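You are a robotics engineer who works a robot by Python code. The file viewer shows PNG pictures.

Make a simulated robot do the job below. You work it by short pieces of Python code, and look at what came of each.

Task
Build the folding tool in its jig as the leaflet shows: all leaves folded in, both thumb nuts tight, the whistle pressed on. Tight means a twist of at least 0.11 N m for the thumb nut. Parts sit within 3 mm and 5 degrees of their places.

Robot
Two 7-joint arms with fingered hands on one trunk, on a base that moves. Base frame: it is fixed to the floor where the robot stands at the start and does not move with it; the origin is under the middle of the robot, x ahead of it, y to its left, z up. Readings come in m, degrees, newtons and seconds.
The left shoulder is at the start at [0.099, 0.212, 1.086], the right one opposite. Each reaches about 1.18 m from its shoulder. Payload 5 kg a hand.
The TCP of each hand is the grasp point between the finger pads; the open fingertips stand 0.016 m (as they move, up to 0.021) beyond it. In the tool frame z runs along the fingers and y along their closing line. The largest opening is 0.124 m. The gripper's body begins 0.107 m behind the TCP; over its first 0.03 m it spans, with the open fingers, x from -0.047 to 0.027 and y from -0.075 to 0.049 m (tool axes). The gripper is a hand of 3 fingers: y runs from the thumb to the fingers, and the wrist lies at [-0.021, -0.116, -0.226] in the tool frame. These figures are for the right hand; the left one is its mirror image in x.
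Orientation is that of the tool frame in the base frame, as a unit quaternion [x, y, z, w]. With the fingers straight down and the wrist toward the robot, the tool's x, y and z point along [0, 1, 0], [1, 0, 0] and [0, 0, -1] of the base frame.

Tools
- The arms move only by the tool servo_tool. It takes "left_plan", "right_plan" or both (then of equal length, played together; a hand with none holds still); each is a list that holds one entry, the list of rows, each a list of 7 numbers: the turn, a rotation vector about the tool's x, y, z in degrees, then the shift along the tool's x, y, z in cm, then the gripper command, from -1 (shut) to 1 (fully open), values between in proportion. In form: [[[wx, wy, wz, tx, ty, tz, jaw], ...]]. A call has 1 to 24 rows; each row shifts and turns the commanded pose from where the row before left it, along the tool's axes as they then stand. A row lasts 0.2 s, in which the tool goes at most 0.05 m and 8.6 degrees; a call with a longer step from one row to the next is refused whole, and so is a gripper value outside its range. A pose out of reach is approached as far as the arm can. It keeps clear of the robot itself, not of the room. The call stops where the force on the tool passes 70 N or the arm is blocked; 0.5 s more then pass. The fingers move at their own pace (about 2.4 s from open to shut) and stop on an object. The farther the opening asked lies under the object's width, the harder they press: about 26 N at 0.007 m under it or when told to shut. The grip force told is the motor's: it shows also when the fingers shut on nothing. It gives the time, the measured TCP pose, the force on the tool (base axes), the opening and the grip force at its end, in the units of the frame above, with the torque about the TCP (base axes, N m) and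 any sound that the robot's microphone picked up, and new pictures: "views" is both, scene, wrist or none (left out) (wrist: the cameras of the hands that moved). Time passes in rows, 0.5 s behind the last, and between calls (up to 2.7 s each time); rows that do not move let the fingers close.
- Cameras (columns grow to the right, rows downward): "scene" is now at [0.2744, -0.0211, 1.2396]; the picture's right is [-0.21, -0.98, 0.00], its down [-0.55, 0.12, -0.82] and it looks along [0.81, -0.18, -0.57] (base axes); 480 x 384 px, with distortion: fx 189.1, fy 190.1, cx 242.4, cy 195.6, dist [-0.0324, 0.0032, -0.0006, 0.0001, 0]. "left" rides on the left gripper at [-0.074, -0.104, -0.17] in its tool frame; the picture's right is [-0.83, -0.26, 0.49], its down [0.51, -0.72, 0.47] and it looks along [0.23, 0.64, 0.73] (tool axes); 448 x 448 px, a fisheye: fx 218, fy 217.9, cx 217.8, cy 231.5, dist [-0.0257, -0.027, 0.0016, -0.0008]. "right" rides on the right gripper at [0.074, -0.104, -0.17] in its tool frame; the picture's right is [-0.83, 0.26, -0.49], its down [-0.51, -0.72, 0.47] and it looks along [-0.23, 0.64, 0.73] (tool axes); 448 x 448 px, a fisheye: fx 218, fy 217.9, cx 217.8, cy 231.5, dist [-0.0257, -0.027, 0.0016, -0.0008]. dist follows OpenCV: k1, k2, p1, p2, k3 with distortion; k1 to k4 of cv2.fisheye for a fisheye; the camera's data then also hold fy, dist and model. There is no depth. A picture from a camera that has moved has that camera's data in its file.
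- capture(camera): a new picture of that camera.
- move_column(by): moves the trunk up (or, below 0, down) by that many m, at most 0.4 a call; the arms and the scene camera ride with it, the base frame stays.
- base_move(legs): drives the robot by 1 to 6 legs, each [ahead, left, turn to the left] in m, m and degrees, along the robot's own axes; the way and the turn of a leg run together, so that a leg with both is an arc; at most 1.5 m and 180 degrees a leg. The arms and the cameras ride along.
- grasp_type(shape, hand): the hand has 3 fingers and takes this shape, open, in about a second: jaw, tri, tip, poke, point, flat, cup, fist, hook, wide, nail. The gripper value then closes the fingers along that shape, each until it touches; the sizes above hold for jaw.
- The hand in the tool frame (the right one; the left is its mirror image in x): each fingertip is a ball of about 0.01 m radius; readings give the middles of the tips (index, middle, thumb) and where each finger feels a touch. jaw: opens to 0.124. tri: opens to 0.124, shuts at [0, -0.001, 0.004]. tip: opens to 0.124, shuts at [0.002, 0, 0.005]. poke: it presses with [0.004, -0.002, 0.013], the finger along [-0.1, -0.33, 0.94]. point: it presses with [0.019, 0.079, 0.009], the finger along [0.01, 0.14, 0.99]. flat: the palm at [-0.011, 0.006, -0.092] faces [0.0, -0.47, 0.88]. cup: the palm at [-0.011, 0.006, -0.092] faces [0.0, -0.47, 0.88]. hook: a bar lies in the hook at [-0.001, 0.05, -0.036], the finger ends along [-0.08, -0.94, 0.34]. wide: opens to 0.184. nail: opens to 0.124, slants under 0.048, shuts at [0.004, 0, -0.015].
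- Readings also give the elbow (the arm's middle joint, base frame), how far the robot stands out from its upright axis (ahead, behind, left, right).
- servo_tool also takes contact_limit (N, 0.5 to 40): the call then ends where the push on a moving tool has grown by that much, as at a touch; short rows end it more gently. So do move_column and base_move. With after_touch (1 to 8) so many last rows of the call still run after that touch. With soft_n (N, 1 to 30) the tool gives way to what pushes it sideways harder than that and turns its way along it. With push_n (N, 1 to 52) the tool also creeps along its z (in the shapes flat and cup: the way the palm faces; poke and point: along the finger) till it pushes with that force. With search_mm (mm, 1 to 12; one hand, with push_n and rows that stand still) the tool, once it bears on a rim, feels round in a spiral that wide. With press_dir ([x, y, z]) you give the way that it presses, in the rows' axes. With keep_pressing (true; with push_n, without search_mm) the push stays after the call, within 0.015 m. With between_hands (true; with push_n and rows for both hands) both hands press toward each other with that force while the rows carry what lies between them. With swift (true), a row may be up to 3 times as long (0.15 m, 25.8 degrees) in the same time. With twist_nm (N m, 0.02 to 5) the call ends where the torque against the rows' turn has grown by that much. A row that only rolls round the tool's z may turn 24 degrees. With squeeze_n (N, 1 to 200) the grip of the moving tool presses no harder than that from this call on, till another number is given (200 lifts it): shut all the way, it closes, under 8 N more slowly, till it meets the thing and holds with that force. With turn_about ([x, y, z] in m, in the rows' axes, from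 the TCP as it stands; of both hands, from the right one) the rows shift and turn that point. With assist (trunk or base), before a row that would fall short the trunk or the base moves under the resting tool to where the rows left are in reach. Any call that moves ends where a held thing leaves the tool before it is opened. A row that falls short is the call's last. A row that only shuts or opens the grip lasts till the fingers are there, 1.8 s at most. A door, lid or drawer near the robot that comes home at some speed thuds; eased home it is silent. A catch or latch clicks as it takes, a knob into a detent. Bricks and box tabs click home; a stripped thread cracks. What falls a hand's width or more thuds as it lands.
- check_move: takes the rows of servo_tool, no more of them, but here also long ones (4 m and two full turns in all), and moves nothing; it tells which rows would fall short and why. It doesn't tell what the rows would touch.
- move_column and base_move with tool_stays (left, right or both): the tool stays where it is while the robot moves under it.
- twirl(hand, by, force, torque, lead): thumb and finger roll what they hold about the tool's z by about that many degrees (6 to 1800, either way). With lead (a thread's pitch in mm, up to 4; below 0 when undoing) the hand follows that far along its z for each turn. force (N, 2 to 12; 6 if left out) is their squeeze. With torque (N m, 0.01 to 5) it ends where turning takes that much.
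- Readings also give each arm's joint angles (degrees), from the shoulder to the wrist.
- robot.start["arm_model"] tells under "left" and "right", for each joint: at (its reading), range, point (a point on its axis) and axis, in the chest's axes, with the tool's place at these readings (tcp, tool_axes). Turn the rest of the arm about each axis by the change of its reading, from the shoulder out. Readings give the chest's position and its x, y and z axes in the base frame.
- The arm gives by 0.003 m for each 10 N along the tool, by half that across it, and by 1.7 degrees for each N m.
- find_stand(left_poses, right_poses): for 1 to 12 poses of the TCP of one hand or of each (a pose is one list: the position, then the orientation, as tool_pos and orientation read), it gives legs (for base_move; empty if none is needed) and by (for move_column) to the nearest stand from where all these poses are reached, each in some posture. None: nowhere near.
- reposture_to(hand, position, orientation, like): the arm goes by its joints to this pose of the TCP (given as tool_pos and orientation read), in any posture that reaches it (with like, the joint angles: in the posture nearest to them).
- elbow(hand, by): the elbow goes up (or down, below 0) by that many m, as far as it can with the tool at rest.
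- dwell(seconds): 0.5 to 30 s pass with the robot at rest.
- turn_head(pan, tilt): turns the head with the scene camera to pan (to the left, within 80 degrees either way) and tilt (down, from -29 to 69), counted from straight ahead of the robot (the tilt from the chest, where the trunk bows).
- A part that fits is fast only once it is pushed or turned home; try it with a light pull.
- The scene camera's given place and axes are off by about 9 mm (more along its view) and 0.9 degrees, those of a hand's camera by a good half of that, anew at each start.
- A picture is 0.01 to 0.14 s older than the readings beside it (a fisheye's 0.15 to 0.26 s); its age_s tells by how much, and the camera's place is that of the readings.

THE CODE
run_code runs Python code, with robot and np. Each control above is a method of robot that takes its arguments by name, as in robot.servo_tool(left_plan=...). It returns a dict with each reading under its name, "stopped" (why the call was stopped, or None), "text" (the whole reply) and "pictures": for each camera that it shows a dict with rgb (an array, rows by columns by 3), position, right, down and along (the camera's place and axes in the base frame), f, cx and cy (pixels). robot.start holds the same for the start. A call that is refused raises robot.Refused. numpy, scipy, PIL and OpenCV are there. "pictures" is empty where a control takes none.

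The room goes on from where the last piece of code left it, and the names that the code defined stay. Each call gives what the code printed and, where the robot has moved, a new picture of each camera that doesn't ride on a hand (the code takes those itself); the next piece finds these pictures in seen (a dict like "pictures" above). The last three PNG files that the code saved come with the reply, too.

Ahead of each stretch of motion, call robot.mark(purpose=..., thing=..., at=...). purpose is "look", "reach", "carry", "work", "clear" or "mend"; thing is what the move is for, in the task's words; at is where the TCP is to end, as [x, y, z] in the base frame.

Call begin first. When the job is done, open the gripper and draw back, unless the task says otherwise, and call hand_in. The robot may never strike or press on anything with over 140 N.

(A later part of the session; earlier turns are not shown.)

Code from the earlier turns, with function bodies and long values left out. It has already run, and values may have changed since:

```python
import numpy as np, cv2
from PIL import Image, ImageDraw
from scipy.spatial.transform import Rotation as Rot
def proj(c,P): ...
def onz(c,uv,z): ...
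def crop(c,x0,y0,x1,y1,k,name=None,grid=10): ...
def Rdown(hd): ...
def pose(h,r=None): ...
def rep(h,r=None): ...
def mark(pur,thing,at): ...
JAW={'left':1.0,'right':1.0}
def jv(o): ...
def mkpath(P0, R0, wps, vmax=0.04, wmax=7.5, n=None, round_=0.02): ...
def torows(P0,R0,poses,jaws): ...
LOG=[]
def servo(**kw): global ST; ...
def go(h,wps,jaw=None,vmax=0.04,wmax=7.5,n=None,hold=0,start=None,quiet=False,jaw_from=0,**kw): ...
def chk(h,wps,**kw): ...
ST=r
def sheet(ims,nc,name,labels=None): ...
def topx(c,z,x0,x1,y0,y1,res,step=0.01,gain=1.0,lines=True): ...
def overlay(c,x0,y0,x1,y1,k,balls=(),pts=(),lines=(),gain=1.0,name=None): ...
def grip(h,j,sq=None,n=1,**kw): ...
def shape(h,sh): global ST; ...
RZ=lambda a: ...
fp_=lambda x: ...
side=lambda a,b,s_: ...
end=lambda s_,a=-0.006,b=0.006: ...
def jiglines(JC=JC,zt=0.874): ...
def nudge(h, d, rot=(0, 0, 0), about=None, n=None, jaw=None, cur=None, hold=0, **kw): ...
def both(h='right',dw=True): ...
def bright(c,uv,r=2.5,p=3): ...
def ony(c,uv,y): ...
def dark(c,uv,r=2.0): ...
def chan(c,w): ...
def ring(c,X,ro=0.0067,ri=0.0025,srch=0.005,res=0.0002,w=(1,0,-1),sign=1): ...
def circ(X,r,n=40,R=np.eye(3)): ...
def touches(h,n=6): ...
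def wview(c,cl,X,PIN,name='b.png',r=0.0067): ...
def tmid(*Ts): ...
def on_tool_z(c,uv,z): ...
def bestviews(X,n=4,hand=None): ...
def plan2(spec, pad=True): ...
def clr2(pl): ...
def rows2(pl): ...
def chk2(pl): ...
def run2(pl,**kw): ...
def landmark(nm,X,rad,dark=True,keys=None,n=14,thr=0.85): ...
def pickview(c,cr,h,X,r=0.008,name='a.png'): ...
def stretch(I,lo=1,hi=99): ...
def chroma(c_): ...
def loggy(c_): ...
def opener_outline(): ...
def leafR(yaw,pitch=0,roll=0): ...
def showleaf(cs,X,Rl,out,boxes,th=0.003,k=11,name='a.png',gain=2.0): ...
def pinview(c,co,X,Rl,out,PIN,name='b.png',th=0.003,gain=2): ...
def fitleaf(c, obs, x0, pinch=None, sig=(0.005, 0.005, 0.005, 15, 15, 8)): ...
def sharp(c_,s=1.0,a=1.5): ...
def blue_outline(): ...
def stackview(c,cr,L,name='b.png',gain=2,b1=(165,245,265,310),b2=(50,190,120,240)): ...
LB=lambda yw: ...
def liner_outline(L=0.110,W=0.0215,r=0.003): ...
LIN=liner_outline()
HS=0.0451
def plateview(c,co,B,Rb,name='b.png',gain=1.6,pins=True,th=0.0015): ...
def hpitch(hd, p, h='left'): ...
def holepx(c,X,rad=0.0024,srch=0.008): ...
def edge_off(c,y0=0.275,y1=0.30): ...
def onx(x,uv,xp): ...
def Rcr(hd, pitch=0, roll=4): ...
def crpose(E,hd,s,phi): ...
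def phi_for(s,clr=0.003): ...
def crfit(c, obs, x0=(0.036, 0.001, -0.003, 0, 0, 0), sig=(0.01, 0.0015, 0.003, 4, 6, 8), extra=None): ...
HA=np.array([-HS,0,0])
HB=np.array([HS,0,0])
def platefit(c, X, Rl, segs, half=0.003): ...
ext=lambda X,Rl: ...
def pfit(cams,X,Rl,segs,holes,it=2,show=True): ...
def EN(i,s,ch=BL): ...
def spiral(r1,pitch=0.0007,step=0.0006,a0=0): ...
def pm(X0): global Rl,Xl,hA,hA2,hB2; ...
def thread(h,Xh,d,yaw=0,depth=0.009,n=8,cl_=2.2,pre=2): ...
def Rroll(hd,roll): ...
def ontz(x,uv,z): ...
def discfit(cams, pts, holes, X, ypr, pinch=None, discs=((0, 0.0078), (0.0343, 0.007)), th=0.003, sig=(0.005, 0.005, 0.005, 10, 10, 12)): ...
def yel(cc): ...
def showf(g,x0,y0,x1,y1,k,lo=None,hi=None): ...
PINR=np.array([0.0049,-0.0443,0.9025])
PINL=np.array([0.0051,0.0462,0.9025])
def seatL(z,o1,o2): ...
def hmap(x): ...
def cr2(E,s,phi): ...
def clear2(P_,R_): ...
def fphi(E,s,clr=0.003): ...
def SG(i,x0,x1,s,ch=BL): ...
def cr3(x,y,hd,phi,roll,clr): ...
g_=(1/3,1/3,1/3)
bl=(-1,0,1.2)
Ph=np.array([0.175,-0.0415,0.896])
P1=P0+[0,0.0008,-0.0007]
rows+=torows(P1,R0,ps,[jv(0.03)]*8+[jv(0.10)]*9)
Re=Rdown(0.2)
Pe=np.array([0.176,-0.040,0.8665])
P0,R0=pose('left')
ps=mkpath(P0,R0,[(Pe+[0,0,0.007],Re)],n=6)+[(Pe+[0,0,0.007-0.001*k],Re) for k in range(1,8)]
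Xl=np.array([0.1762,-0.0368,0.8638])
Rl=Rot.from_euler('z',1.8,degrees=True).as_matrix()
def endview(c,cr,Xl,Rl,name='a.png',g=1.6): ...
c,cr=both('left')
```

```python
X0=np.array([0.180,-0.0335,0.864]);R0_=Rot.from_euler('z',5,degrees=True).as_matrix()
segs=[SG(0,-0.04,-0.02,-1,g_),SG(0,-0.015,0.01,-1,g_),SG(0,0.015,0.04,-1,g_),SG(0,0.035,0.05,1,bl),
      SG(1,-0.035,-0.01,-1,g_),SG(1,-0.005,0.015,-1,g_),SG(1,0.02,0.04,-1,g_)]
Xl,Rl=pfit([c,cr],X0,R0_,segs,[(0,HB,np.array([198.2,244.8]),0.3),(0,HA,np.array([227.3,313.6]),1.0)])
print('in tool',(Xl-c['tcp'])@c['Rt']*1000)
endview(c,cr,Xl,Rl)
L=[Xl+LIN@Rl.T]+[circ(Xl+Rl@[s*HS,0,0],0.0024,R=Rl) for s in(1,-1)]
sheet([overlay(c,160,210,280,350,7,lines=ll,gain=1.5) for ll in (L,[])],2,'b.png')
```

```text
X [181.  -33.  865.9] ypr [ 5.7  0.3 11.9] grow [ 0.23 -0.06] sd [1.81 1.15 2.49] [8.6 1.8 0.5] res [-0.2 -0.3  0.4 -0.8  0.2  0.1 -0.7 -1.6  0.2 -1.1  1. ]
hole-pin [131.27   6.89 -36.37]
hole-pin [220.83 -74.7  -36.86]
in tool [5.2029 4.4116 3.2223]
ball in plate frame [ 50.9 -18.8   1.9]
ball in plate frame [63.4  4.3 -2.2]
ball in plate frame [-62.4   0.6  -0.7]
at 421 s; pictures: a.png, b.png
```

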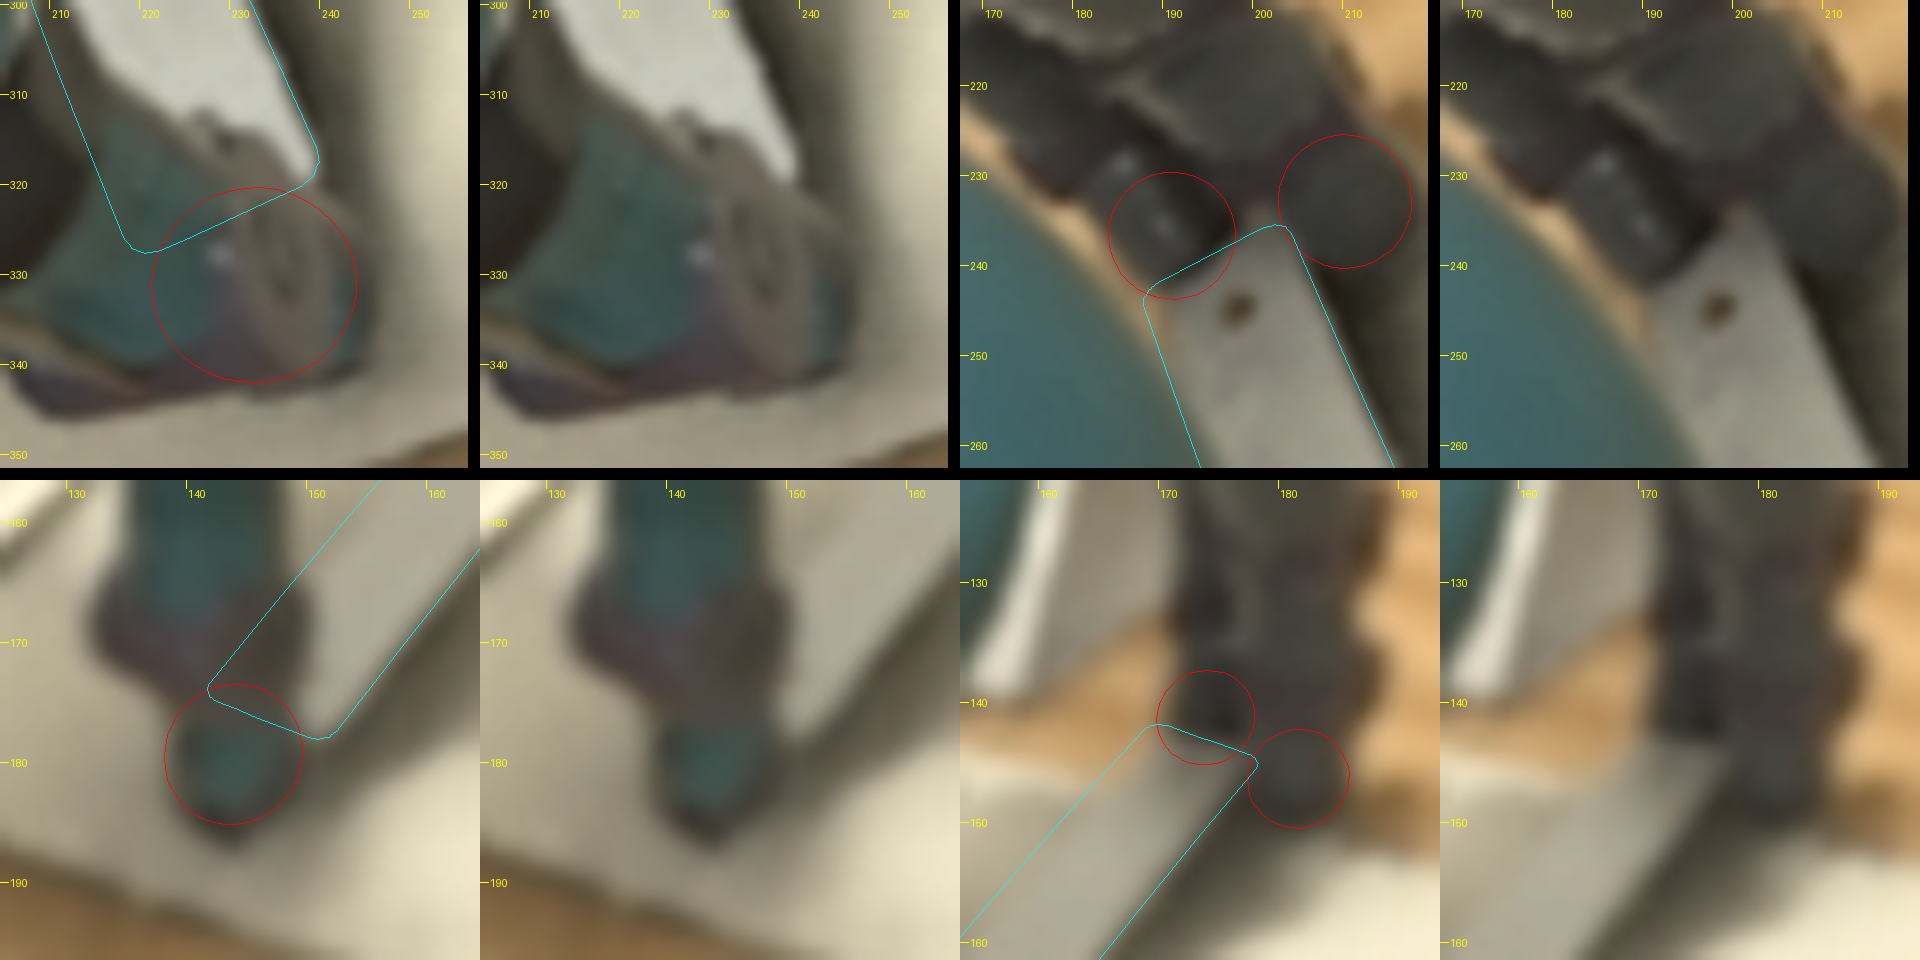

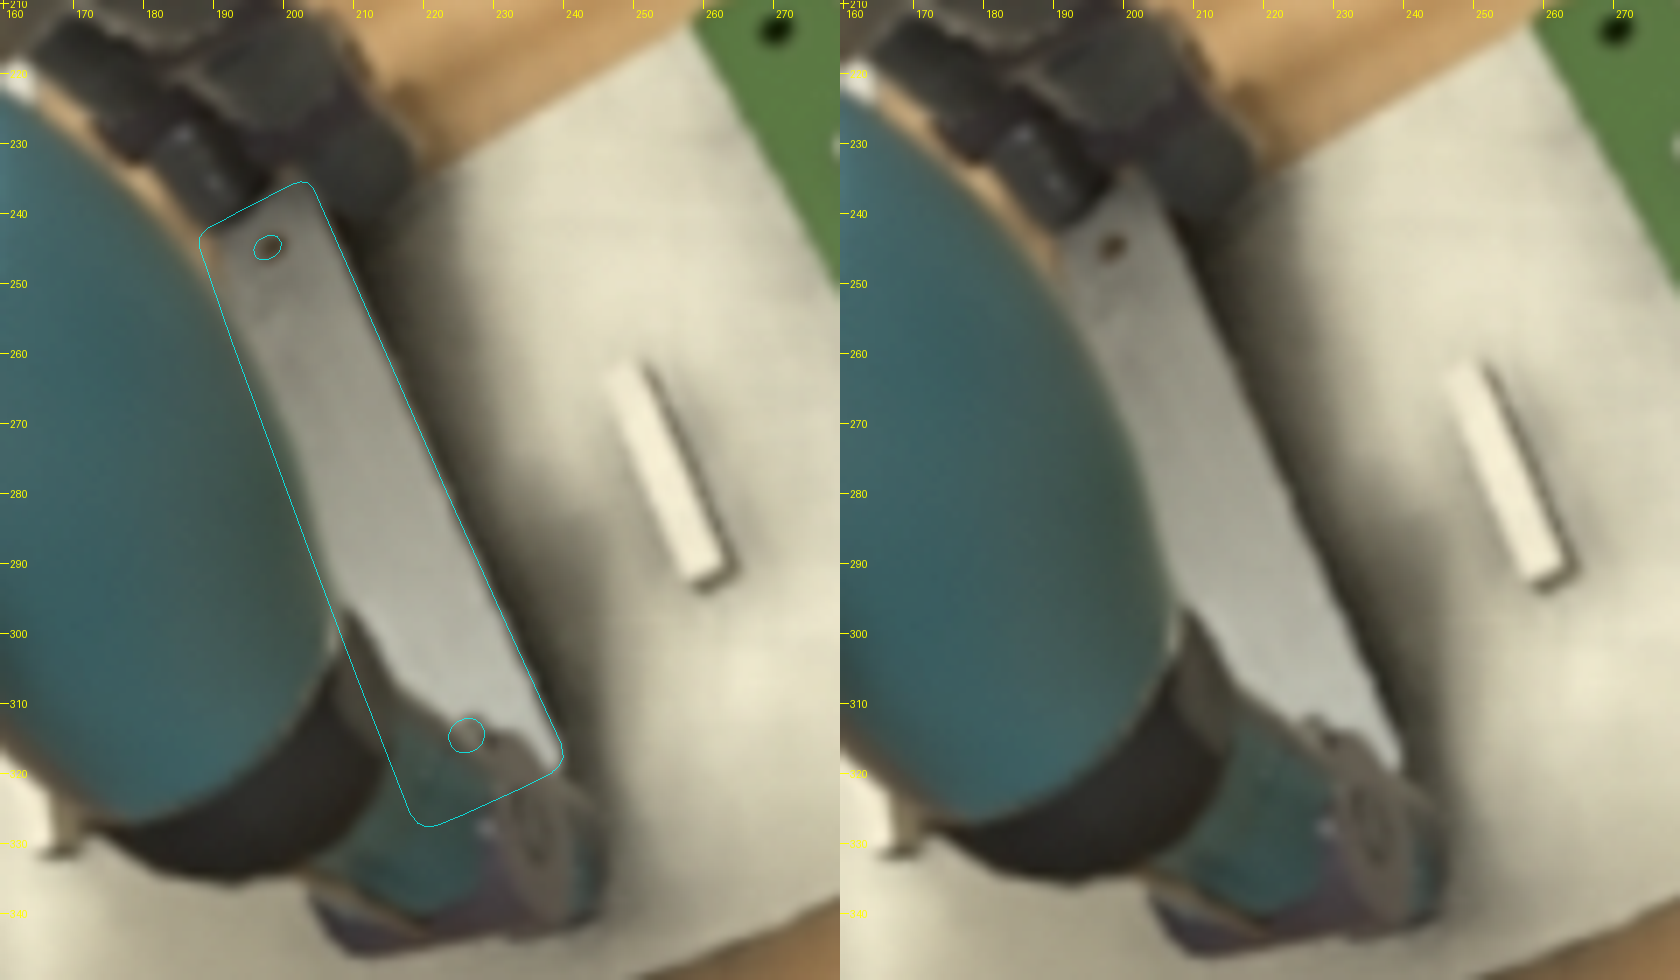

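```python
P0,R0=pose('left');Pu=P0+[0,0,0.013]
mark('carry','second steel liner',Pu)
r=go('left',[(Pu,R0)],n=6)
c,cr=both('left');print(ST['left_fingertips'])
Xl=np.array([0.181,-0.033,0.864])+(c['tcp']-[0.1766,-0.0381,0.8691]);Rl=Rot.from_euler('z',5.7,degrees=True).as_matrix()
L=[Xl+LIN@Rl.T]+[circ(Xl+Rl@[s*HS,0,0],0.0024,R=Rl) for s in(1,-1)]
sheet([overlay(c,160,210,280,350,6,lines=ll,gain=1.5) for ll in (L,[])]+[overlay(cr,125,120,200,190,10,lines=ll,gain=1.5) for ll in (L,[])],2,'b.png')
```

```text
left t 422.7 P [ 0.1763 -0.0403  0.8812] hd 0.1 z [-0.002 -0.003 -1.   ] F [ 0.6  0.1 -0.9] M [0.    0.054 0.   ] open 0.1025 g 6.9 q [85.6, 19.1, -59.5, 93.5, 27.2, -88.1, 56.6] stop None
   err mm [ 0.5  0.5 -1.1] deg [-0.03 -0.25  0.  ] rows 6
touch [None, [0.015, 0.0589, 0.004], [-0.0002, -0.0509, 0.005]] tips [[-0.0091, 0.0563, 0.0063], [-0.0013, -0.0581, 0.0042]] open 0.1025 meanF [ 0.  -0.   0.2]
L154 leaf pts 15 rms 0.11 {'jsR': [-0.1, -0.1]} d [ 0.49  1.55 -0.56] [-0.   -0.04 -0.  ] tcp [ 0.177  -0.038   0.8809]
R154 leaf pts 6 rms 0.27 {'jsR': [-0.1, -0.0]} d [-0.05  0.39  0.03] [-0.09  0.02 -0.07] tcp [-0.0007 -0.2305  0.91  ]
[[-0.0091, 0.0563, 0.0063], [0.0161, 0.067, 0.0046], [-0.0013, -0.0581, 0.0042]]
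at 423 s; pictures: scene, b.png
```

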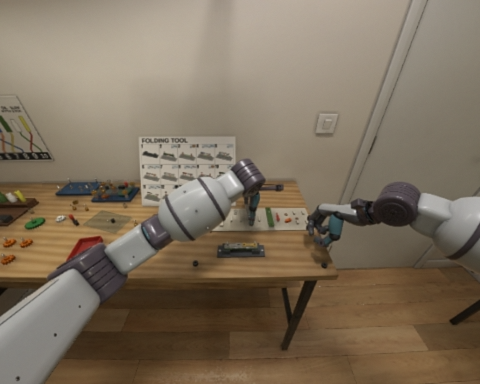

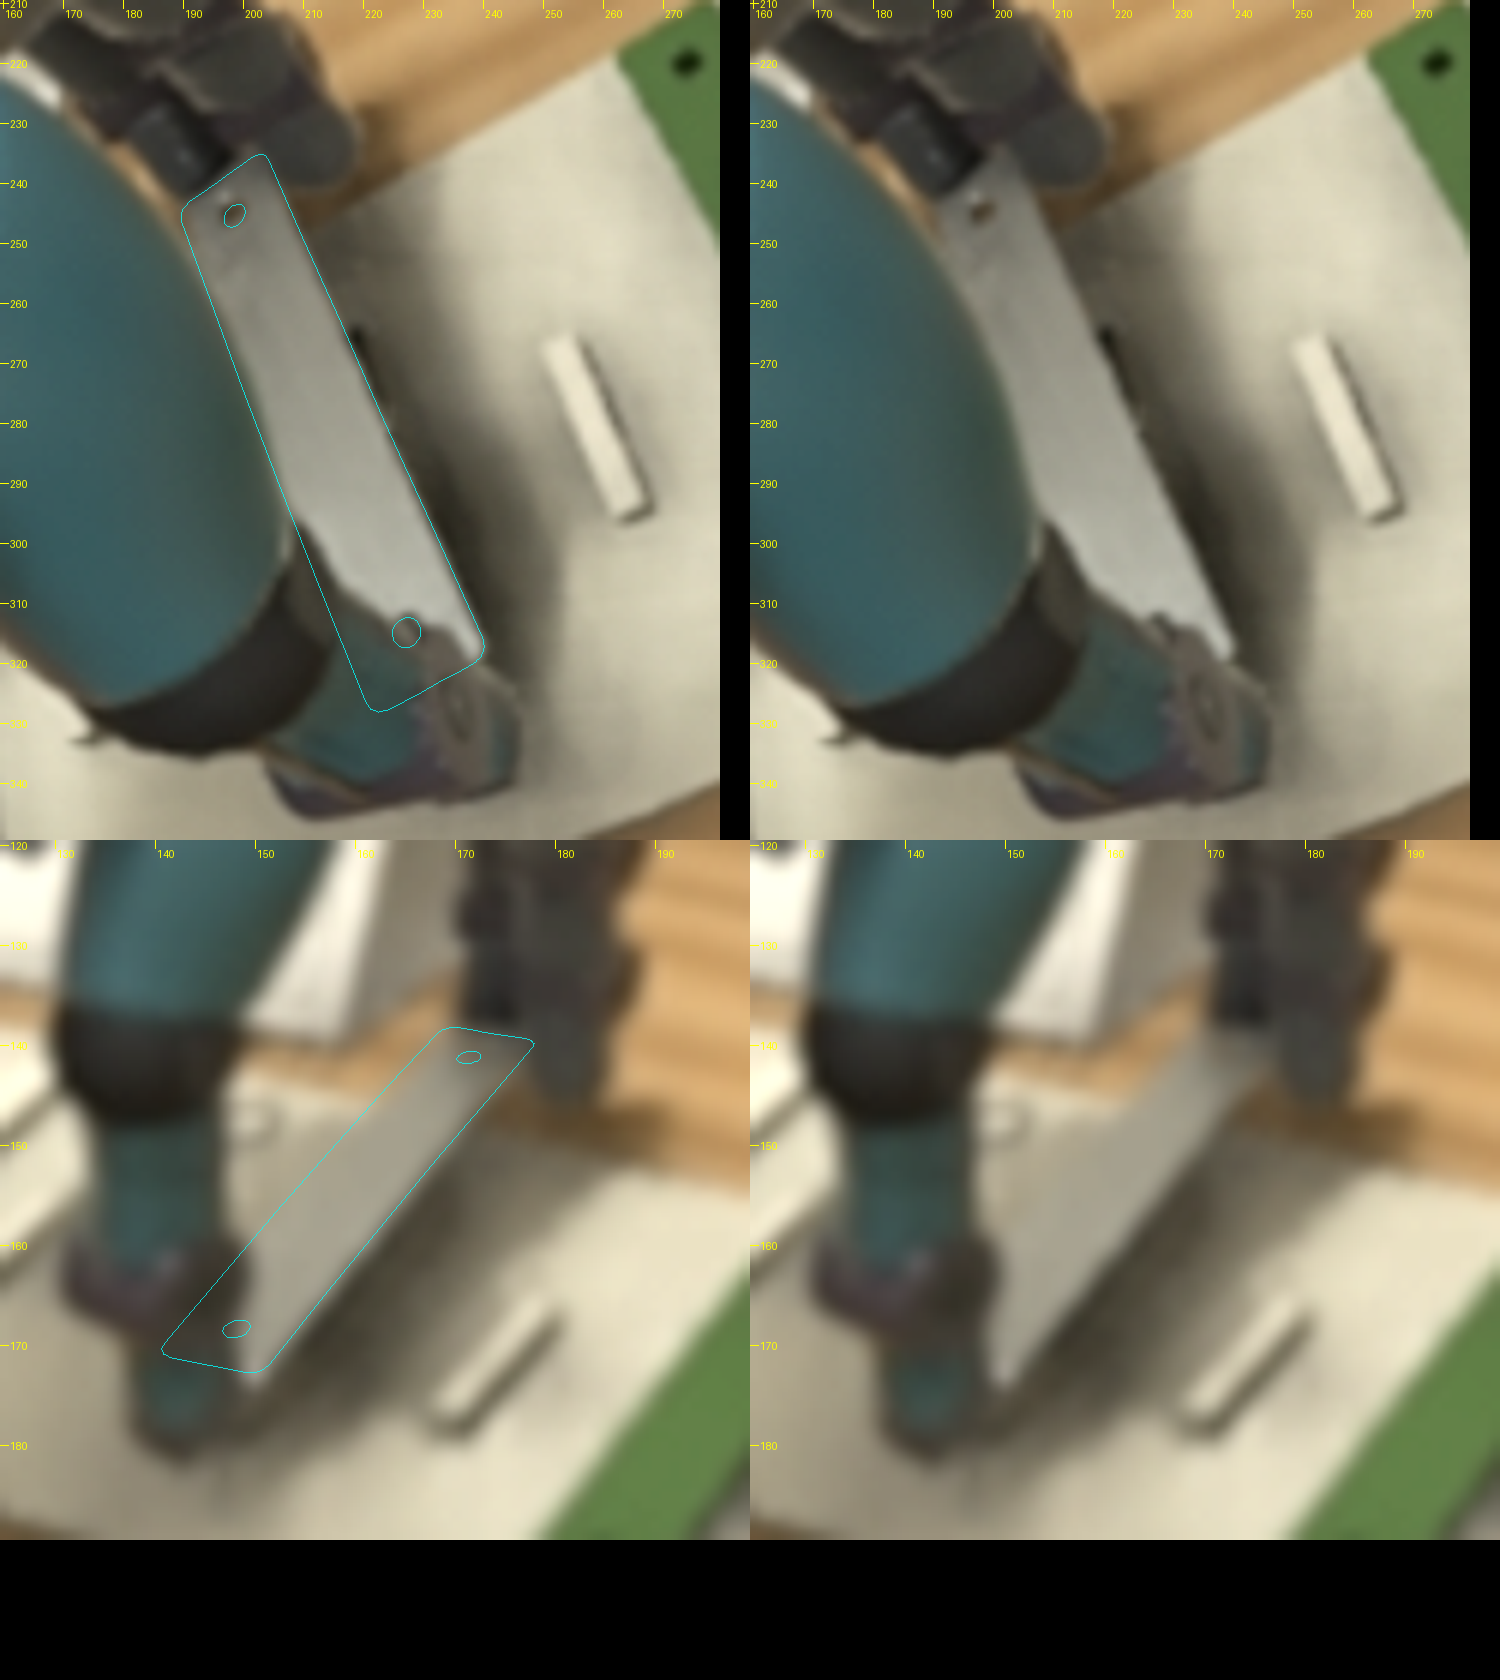

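```python
Bt=(Xl-c['tcp'])@c['Rt'];Rt_=c['Rt'].T@Rl;print(Bt)
PM=(PINL+PINR)/2
Rj=Rdown(-95.7);Pj=PM+[0,0,0.0052]-Rj@Bt+np.array([-0.001,0,0])
P0,R0=pose('left')
wps=[(P0+[-0.005,0,0.02],Rdown(-3)),(np.array([0.12,-0.028,0.922]),Rdown(-35)),(np.array([0.04,-0.005,0.927]),Rdown(-82)),(Pj+[0,0,0.010],Rj),(Pj,Rj)]
ps=chk('left',wps,n=22);print(Pj)
```

```text
[0.0051 0.0044 0.0051]
22 every row is in reach
left fingertips at the last pose, as now bent (base frame): [[0.599, -0.021, 0.906], [0.615, -0.042, 0.907], [0.656, 0.078, 0.908]]
[-0.0006  0.0058  0.9128]
at 423 s; pictures: scene
```

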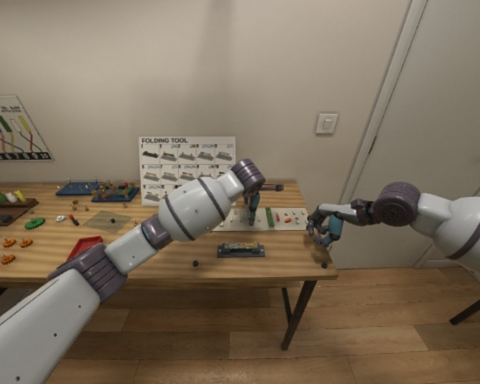

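```python
mark('carry','second steel liner',Pj)
r=go('left',wps,n=22)
c,cr=both('left');print(ST['left_fingertips'])
Xl=c['tcp']+c['Rt']@Bt;Rl=c['Rt']@Rt_
def pv2(c,cr,Xl,Rl,name='b.png',th=0.0013,g=1.4):
    L=[Xl+(LIN+[0,0,th/2])@Rl.T]+[circ(Xl+Rl@[s*HS,0,th/2],0.0024,R=Rl) for s in(1,-1)]+[[p_,p_-[0,0,0.017]] for p_ in(PINL,PINR)];ims=[]
    for cc,k in((c,7),(cr,10)):
        uv=proj(cc,np.vstack(L[:1]));x0,y0=(uv.min(0)-12).astype(int);x1,y1=(uv.max(0)+16).astype(int);k=int(min(950/(x1-x0),800/(y1-y0)))
        ims+=[overlay(cc,x0,y0,x1,y1,k,lines=ll,gain=g) for ll in(L,[])]
    sheet(ims,2,name)
pv2(c,cr,Xl,Rl)
```

```text
left t 425.4 P [ 0.1311 -0.0325  0.9215] hd -27.3 z [ 0.004  0.004 -1.   ] F [ 0.  -0.1  0.4] M [0.   0.   0.04] open 0.0909 g 4.0 q [87.1, 26.6, -58.4, 101.6, 43.4, -79.1, 33.6] stop stopped in row 9 (left hand): the held thing left the tool; the commanded pose is now the measured one
   err mm [131.8 -38.3   8.7] deg [ 0.05 -0.36 68.42] rows 22
touch None tips [[-0.0074, 0.0528, 0.0049], [-0.0008, -0.0536, 0.0041]] open 0.0885 meanF [-0.1 -0.4  0. ]
L155 leaf pts 9 rms 0.1 {'jsL': [0.0, -0.0], 'jsR': [-0.1, 0.0]} d [ 1.46  2.22 -0.45] [0.03 0.   0.01] tcp [ 0.1327 -0.0297  0.9212]
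R155 leaf pts 9 rms 0.12 {'jsR': [-0.1, -0.1]} d [0.21 0.79 0.44] [ 0.   -0.03 -0.02] tcp [-0.0006 -0.23    0.9099]
[[-0.0074, 0.0528, 0.0049], [0.016, 0.055, 0.0042], [-0.0008, -0.0536, 0.0041]]
at 426 s; pictures: scene, b.png
```

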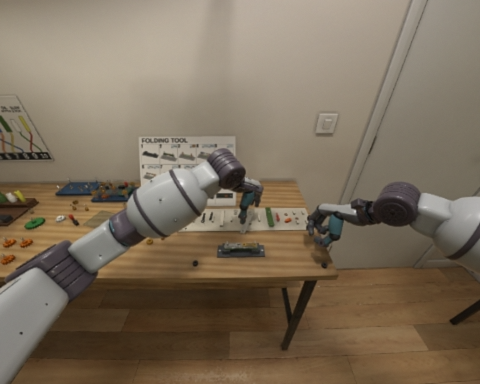

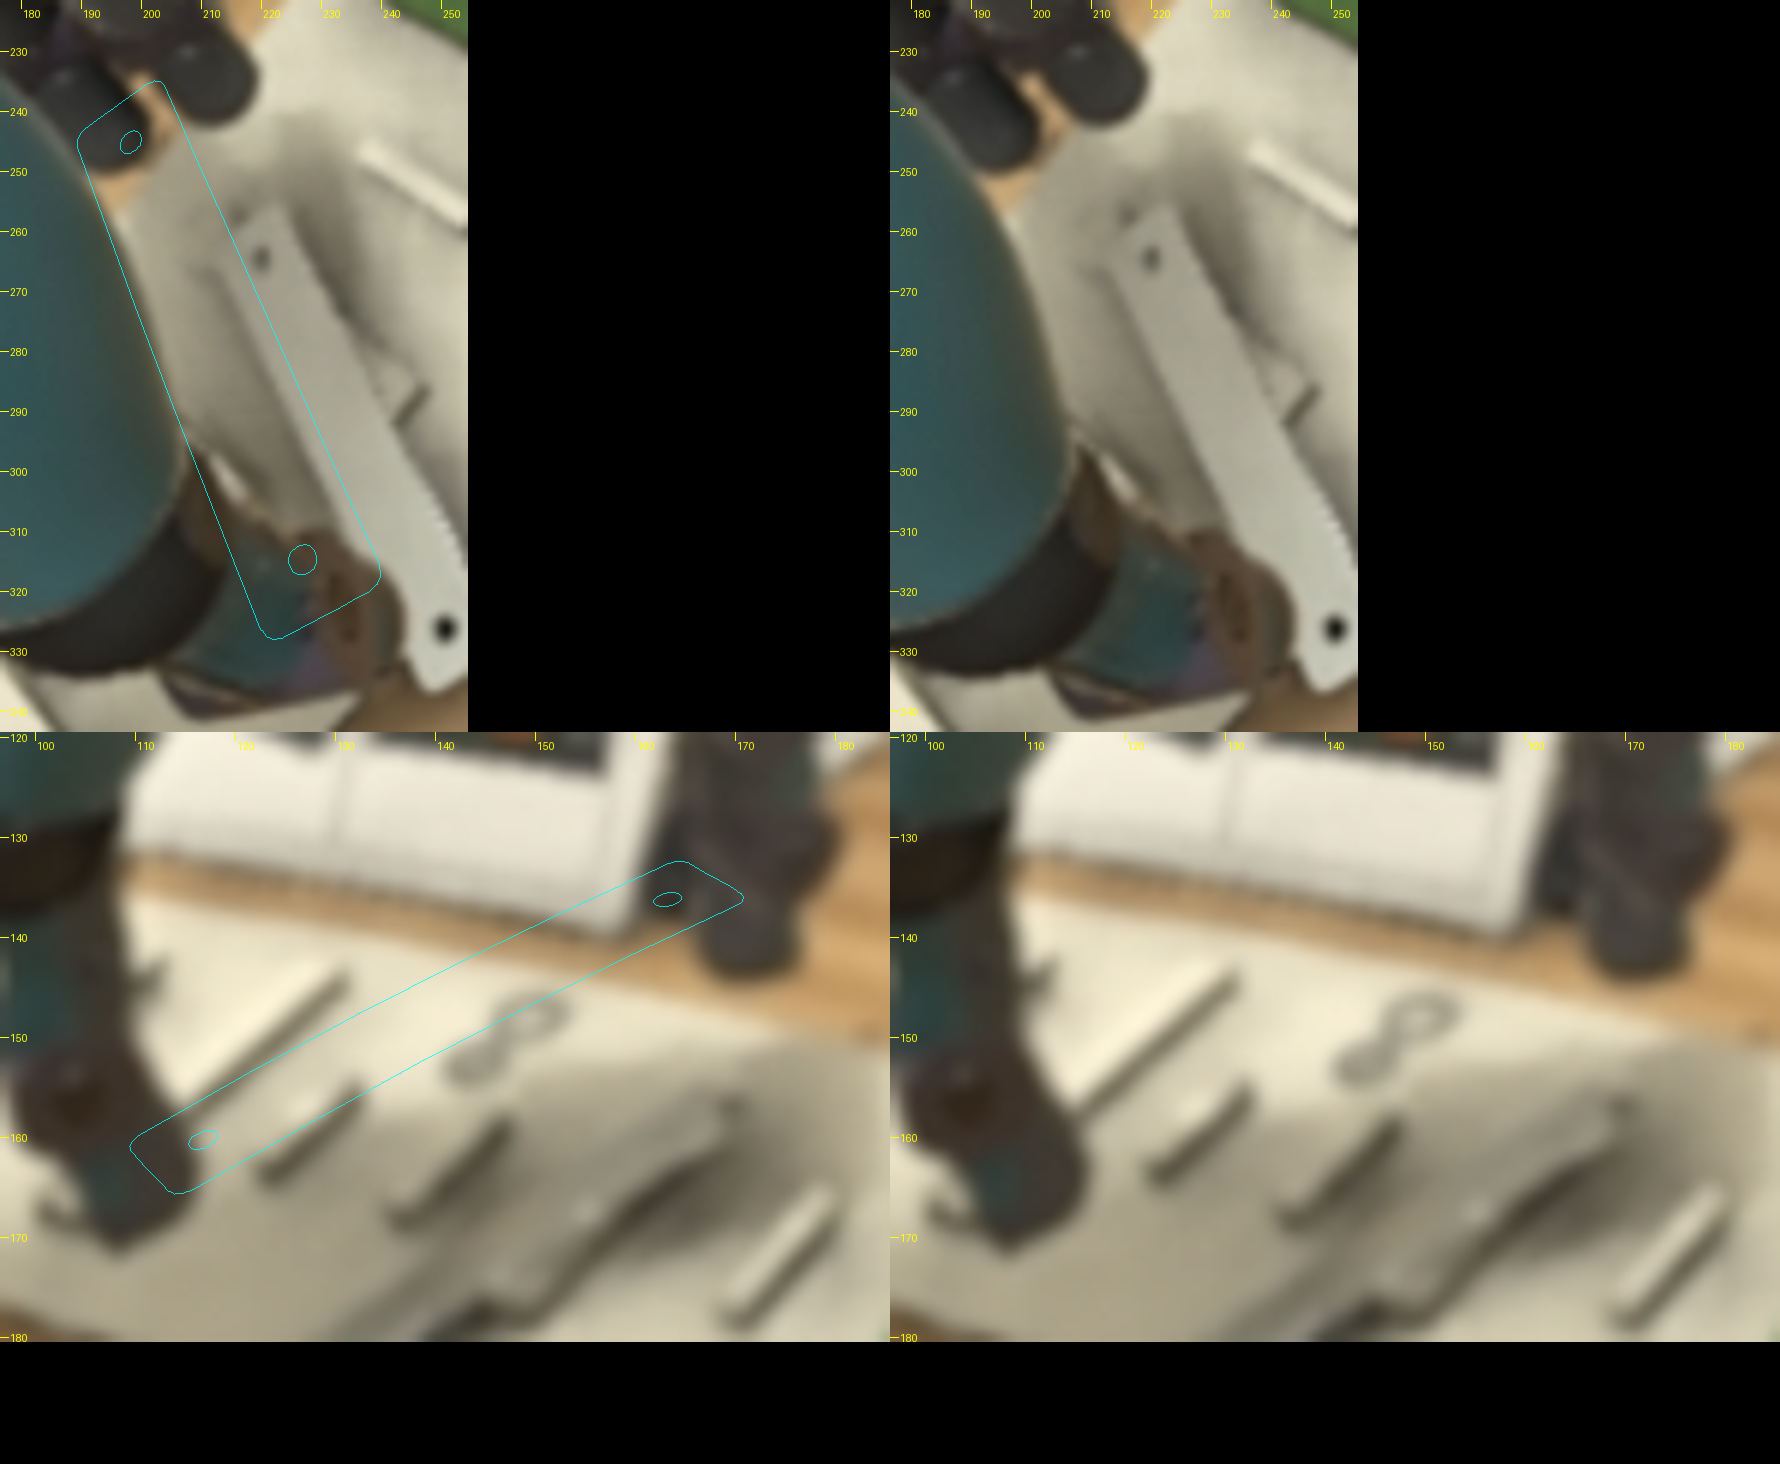

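```python
Image.fromarray(c['rgb']).resize((896,896),Image.BICUBIC).save('b.png')
sheet([crop(np.clip(c['rgb']*1.3,0,255).astype(np.uint8),190,235,290,350,8),crop(np.clip(cr['rgb']*1.6,0,255).astype(np.uint8),105,140,195,215,12)],2,'a.png')
print(LOG[-1][1]['text'])
```

```text
t: 425.4
left_tool_pos: [0.7401, -0.0583, 0.9215]
left_orientation: [0.936, 0.352, 0.003, 0.0]
left_contact_force: [0.0, -0.1, 0.4]
left_ft_torque: [0.0, 0.0, 0.04]
left_opening: 0.0909
left_gripper_force: 4.0
left_shape: jaw
left_fingertips: [[-0.0081, 0.0537, 0.0048], [0.0157, 0.0572, 0.0053], [0.0005, -0.0548, 0.0039]]
left_joint angles: [87.1, 26.6, -58.4, 101.6, 43.4, -79.1, 33.6]
left_elbow: [0.6041, 0.458, 1.0108]
right_tool_pos: [0.5445, -0.1944, 0.9091]
right_orientation: [0.772, 0.592, 0.143, -0.183]
right_contact_force: [0.2, 0.0, 0.4]
right_ft_torque: [0.06, 0.03, -0.01]
right_opening: 0.013
right_gripper_force: 0.0
right_shape: nail
right_fingertips: [[0.0051, 0.0165, -0.0133], [-0.0125, -0.0031, -0.0575], [0.0035, -0.0168, -0.0166]]
right_joint angles: [82.3, 70.7, -62.4, 119.2, 73.9, -50.9, 48.9]
right_elbow: [0.0084, -0.4371, 1.1278]
left joints allow a turn about the tool's z of: [200.0, -140.0]
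trunk travel left (down, up): [-0.419, 0.144]
robot x, y, heading: [0.0301, 0.2584, -21.5]
stands out: [0.872, 0.264, 0.488, 0.742]
chest position: [0.0825, 0.2361, 1.2333]
chest axes: [[0.8184, -0.3232, -0.4752], [0.3677, 0.93, 0.0006], [0.4417, -0.1752, 0.8799]]
head pan, tilt: [-0.1, 36.0]
stopped in row 9 (left hand): the held thing left the tool; the commanded pose is now the measured one
at 426 s; pictures: b.png
```

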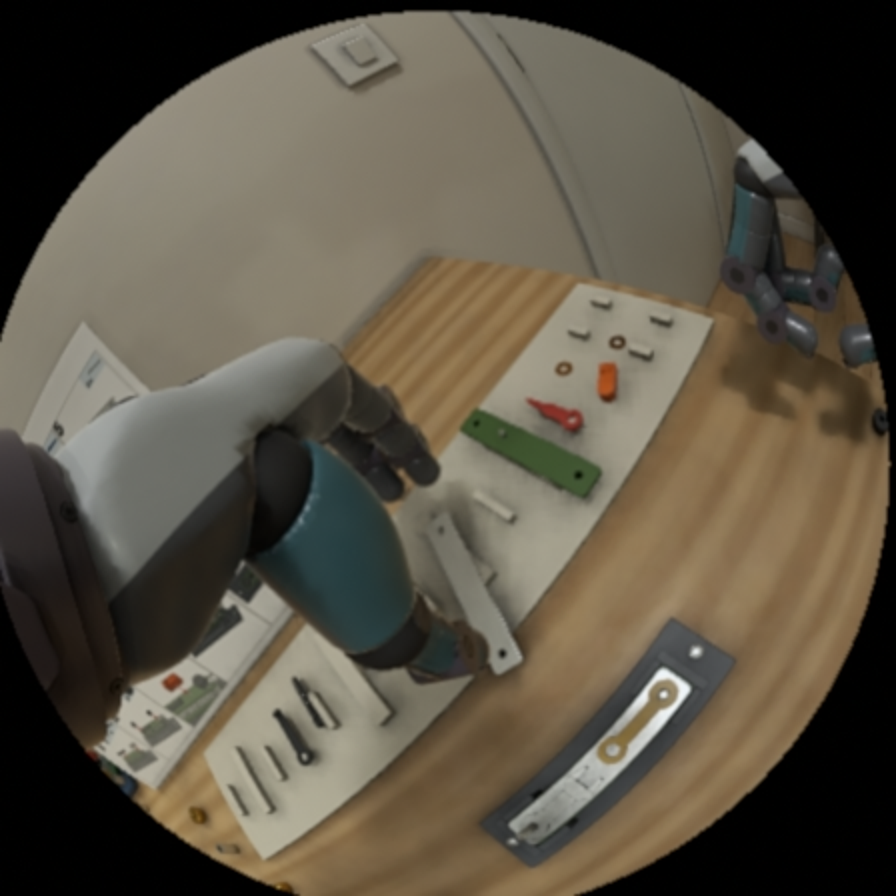

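View a.png

```text
The path a.png is not an absolute path, it should start with `/`. Maybe you meant /a.png?
```

```python
import os;print(os.getcwd())
sheet([crop(np.clip(c['rgb']*1.3,0,255).astype(np.uint8),190,235,290,350,8),crop(np.clip(cr['rgb']*1.6,0,255).astype(np.uint8),105,140,195,215,12)],2,'c.png')
```

```text
/workdir/runs/start0
at 426 s; pictures: none, as the robot has not moved
```

```python
sheet([crop(np.clip(c['rgb']*1.3,0,255).astype(np.uint8),190,235,290,350,8),crop(np.clip(cr['rgb']*1.6,0,255).astype(np.uint8),105,140,195,215,10)],2,'a.png')
```

```text
at 426 s; pictures: a.png
```

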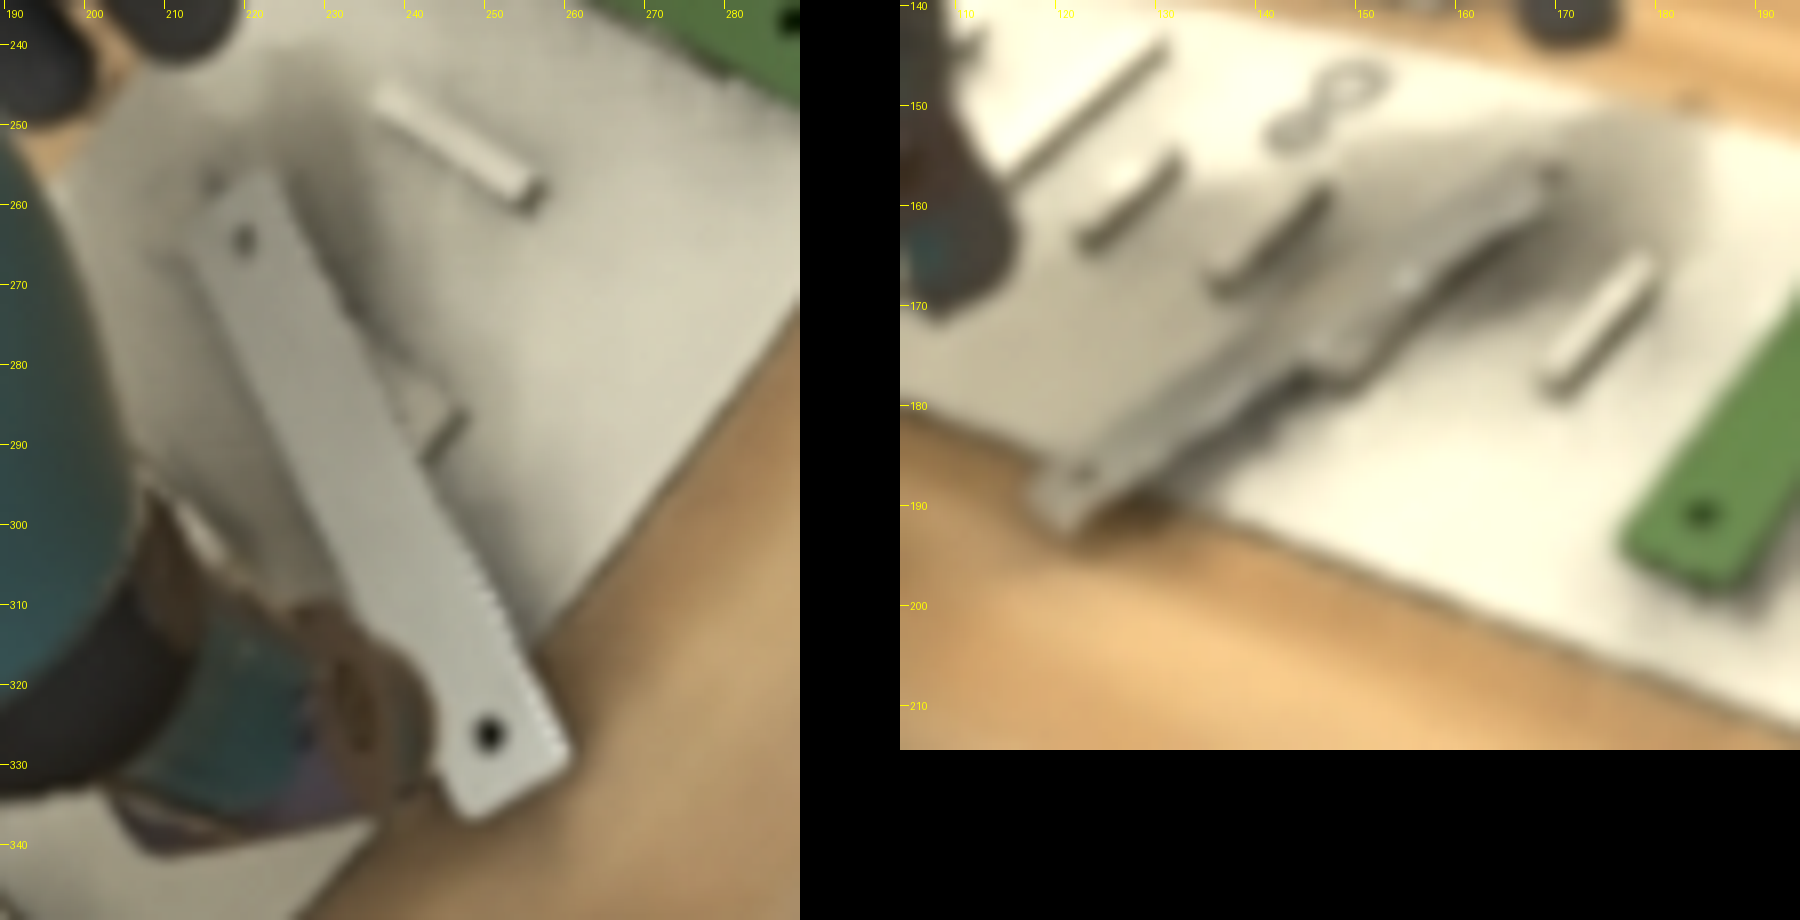

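```python
h1=np.array([250.6,326.2]);h2=np.array([220,264.5])
for z1,z2 in [(0.856,0.870),(0.858,0.868),(0.864,0.864),(0.856,0.866)]:
    A=onz(c,h1,z1);B=onz(c,h2,z2);print(A.round(4),B.round(4),np.linalg.norm(A-B).round(4),proj(cr,A).round(1),proj(cr,B).round(1))
A=onz(c,h1,0.86);B=onz(c,h2,0.866)
X0=(A+B)/2;ex=(B-A)/np.linalg.norm(B-A);ey=np.cross([0,0,1],ex);ey/=np.linalg.norm(ey);R0_=np.array([ex,ey,np.cross(ex,ey)]).T
segs=[SG(0,-0.054,-0.044,-1,bl),SG(0,-0.035,-0.015,-1,g_),SG(0,0.02,0.045,-1,g_),SG(0,-0.015,0.01,1,g_),SG(0,0.015,0.045,1,g_),EN(0,-1,bl),SG(1,-0.035,-0.015,-1,g_),SG(1,0.025,0.045,-1,g_)]
Xl,Rl=pfit([c,cr],X0,R0_,segs,[(0,HA,h1,0.25),(0,HB,h2,0.3),(1,HA,np.array([122.7,187]),0.5)])
print('ends',Xl+Rl@[-0.055,0,0],Xl+Rl@[0.055,0,0])
L=[Xl+LIN@Rl.T]+[circ(Xl+Rl@[s*HS,0,0],0.0024,R=Rl) for s in(1,-1)]+[[[0.1297,-0.0294,0.8628],[0.199,-0.0294,0.8628],[0.199,-0.0444,0.8628],[0.1297,-0.0444,0.8628],[0.1297,-0.0294,0.8628]]]
sheet([overlay(c,190,235,290,350,8,lines=L,gain=1.3),overlay(cr,105,140,195,215,10,lines=L,gain=1.6)],2,'a.png')
```

```text
[ 0.0947 -0.0071  0.856 ] [ 0.1753 -0.0412  0.87  ] 0.0886 [123.4 187.9] [163. 159.]
[ 0.094  -0.0075  0.858 ] [ 0.1768 -0.0411  0.868 ] 0.09 [123.  187.4] [163.5 159.4]
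[ 0.0917 -0.0085  0.864 ] [ 0.1798 -0.041   0.864 ] 0.0939 [121.7 186. ] [164.6 160.2]
[ 0.0947 -0.0071  0.856 ] [ 0.1783 -0.0411  0.866 ] 0.0908 [123.4 187.9] [164.1 159.8]
X [135.5 -24.3 862.4] ypr [-22.   -6.  -11.1] grow [-0.08  0.18] sd [0.54 0.23 0.99] [3.2 0.8 0.5] res [ 0.   0.4 -1.6  0.4  0.4 -1.6  0.4  0.7  0.7  0.2  0.6  0.5  0.6  1.2]
hole-pin [ 88.96  36.78 -44.79]
hole-pin [171.94 -87.3  -35.34]
ends [ 0.0847 -0.0038  0.8567] [ 0.1862 -0.0448  0.8682]
at 426 s; pictures: a.png
```

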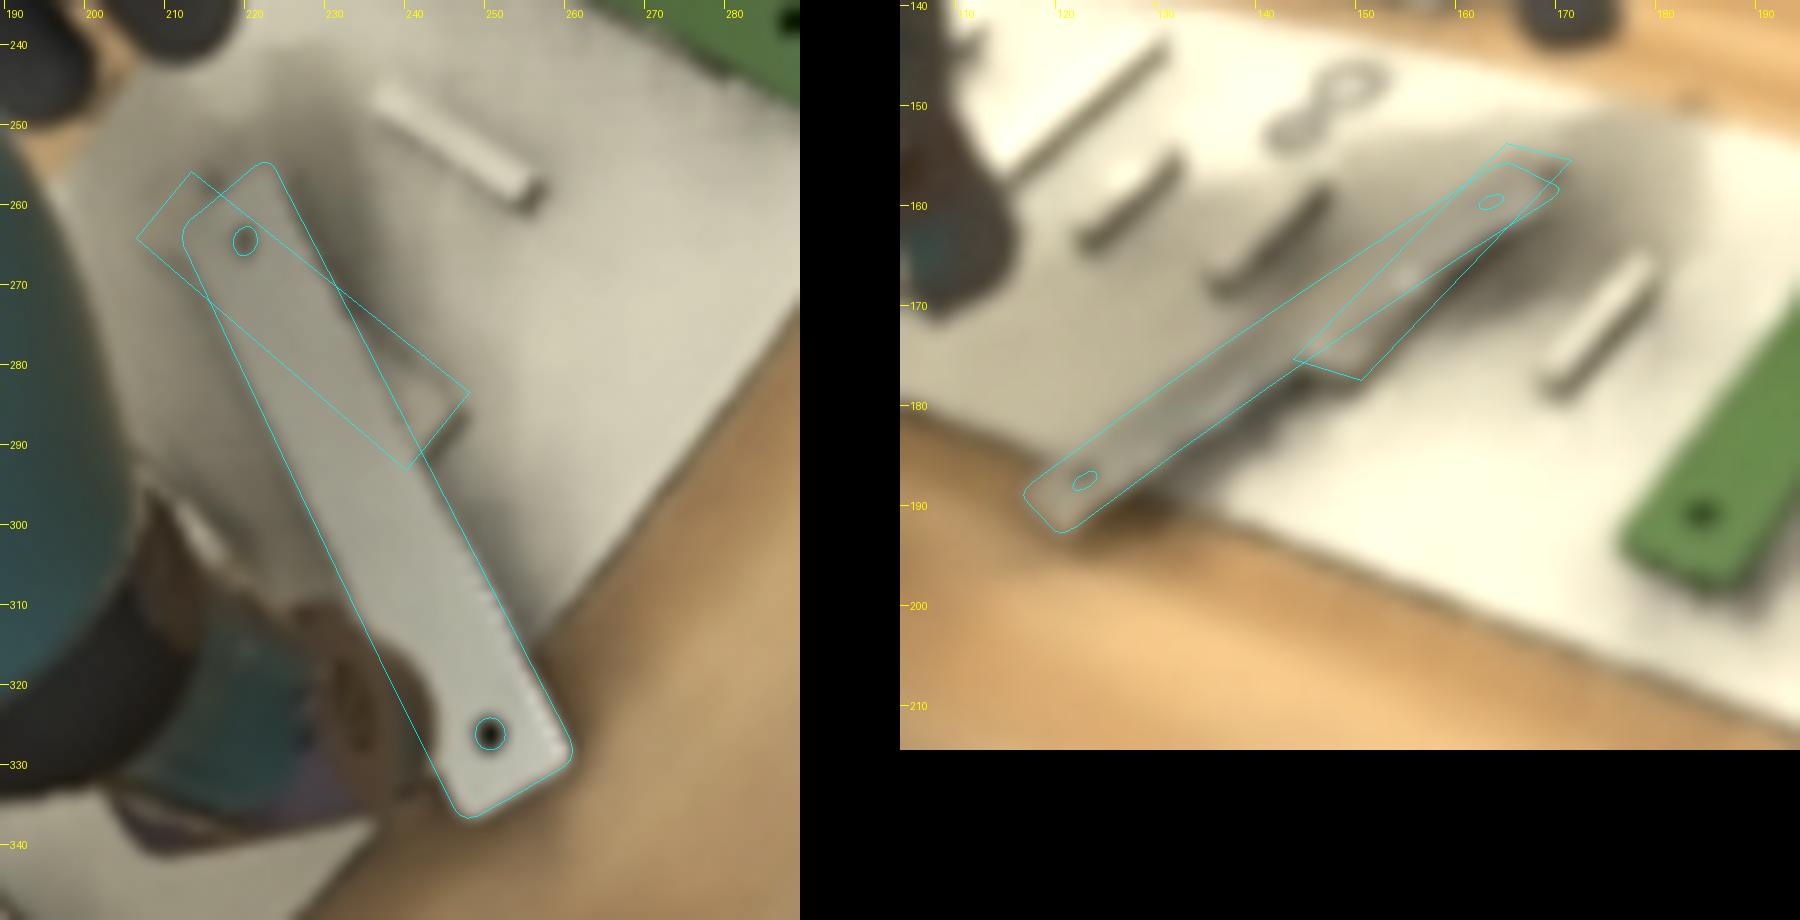

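```python
am=robot.start['arm_model']['left']
print(am.keys() if isinstance(am,dict) else am)
js=am['joints'] if 'joints' in am else None
print([ (j['range']) for j in js] if js else am)
for hd,p in [(-112,(0.10,-0.01,0.856)),(-140,(0.07,0.02,0.856)),(-140,(0.07,0.15,0.85)),(-160,(0.07,0.1,0.856)),(-43,(0.07,-0.05,0.85)),(-90,(-0.12,-0.14,0.846))]:
    print(hd,p,end=' ');chk('left',[(np.array(p)+[0,0,0.03],Rdown(hd)),(np.array(p),Rdown(hd))])
```

```text
dict_keys(['at', 'range', 'point', 'axis', 'slides', 'tcp', 'tool_axes'])
{'at': [112.26, 51.19, -29.48, 113.63, 67.61, -115.17, 41.09], 'range': [[-66.0, 170.0], [-23.0, 147.0], [-147.0, 147.0], [2.0, 144.0], [-164.0, 164.0], [-115.0, 115.0], [-172.0, 172.0]], 'point': [[0.02, 0.1279, 0.0], [0.02, 0.2117, 0.0], [0.1032, 0.3236, 0.0341], [0.2984, 0.5734, 0.1477], [0.2882, 0.5106, 0.2789], [0.2253, 0.3319, 0.5119], [0.278, 0.3319, 0.496]], 'axis': [[0.0, -1.0, 0.0], [-0.3788, 0.0, 0.9255], [-0.58, -0.7793, -0.2374], [0.8142, -0.5456, -0.1985], [0.2094, 0.5949, -0.776], [-0.1904, -0.7536, -0.6291], [-0.9571, 0.0, 0.2897]], 'slides': [False, False, False, False, False, False, False], 'tcp': [0.4519, 0.3106, 0.3981], 'tool_axes': [[0.0, 1.0, 0.0], [0.8074, 0.0, 0.59], [0.59, 0.0, -0.8074]]}
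-112 (0.1, -0.01, 0.856) 15 every row is in reach
left fingertips at the last pose, as now bent (base frame): [[0.679, -0.058, 0.85], [0.695, -0.076, 0.85], [0.758, 0.014, 0.851]]
-140 (0.07, 0.02, 0.856) 18 every row is in reach
left fingertips at the last pose, as now bent (base frame): [[0.651, 0.005, 0.85], [0.657, -0.019, 0.85], [0.755, 0.031, 0.851]]
-140 (0.07, 0.15, 0.85) 18 every row is in reach
left fingertips at the last pose, as now bent (base frame): [[0.699, 0.125, 0.844], [0.705, 0.102, 0.844], [0.803, 0.152, 0.845]]
-160 (0.07, 0.1, 0.856) 21 every row is in reach
left fingertips at the last pose, as now bent (base frame): [[0.681, 0.098, 0.85], [0.678, 0.074, 0.85], [0.787, 0.086, 0.851]]
-43 (0.07, -0.05, 0.85) 5 every row is in reach
left fingertips at the last pose, as now bent (base frame): [[0.694, -0.103, 0.844], [0.716, -0.094, 0.844], [0.655, -0.003, 0.845]]
-90 (-0.12, -0.14, 0.846) 12 every row is in reach
left fingertips at the last pose, as now bent (base frame): [[0.442, -0.111, 0.839], [0.463, -0.122, 0.839], [0.488, -0.015, 0.84]]
at 426 s; pictures: scene
```

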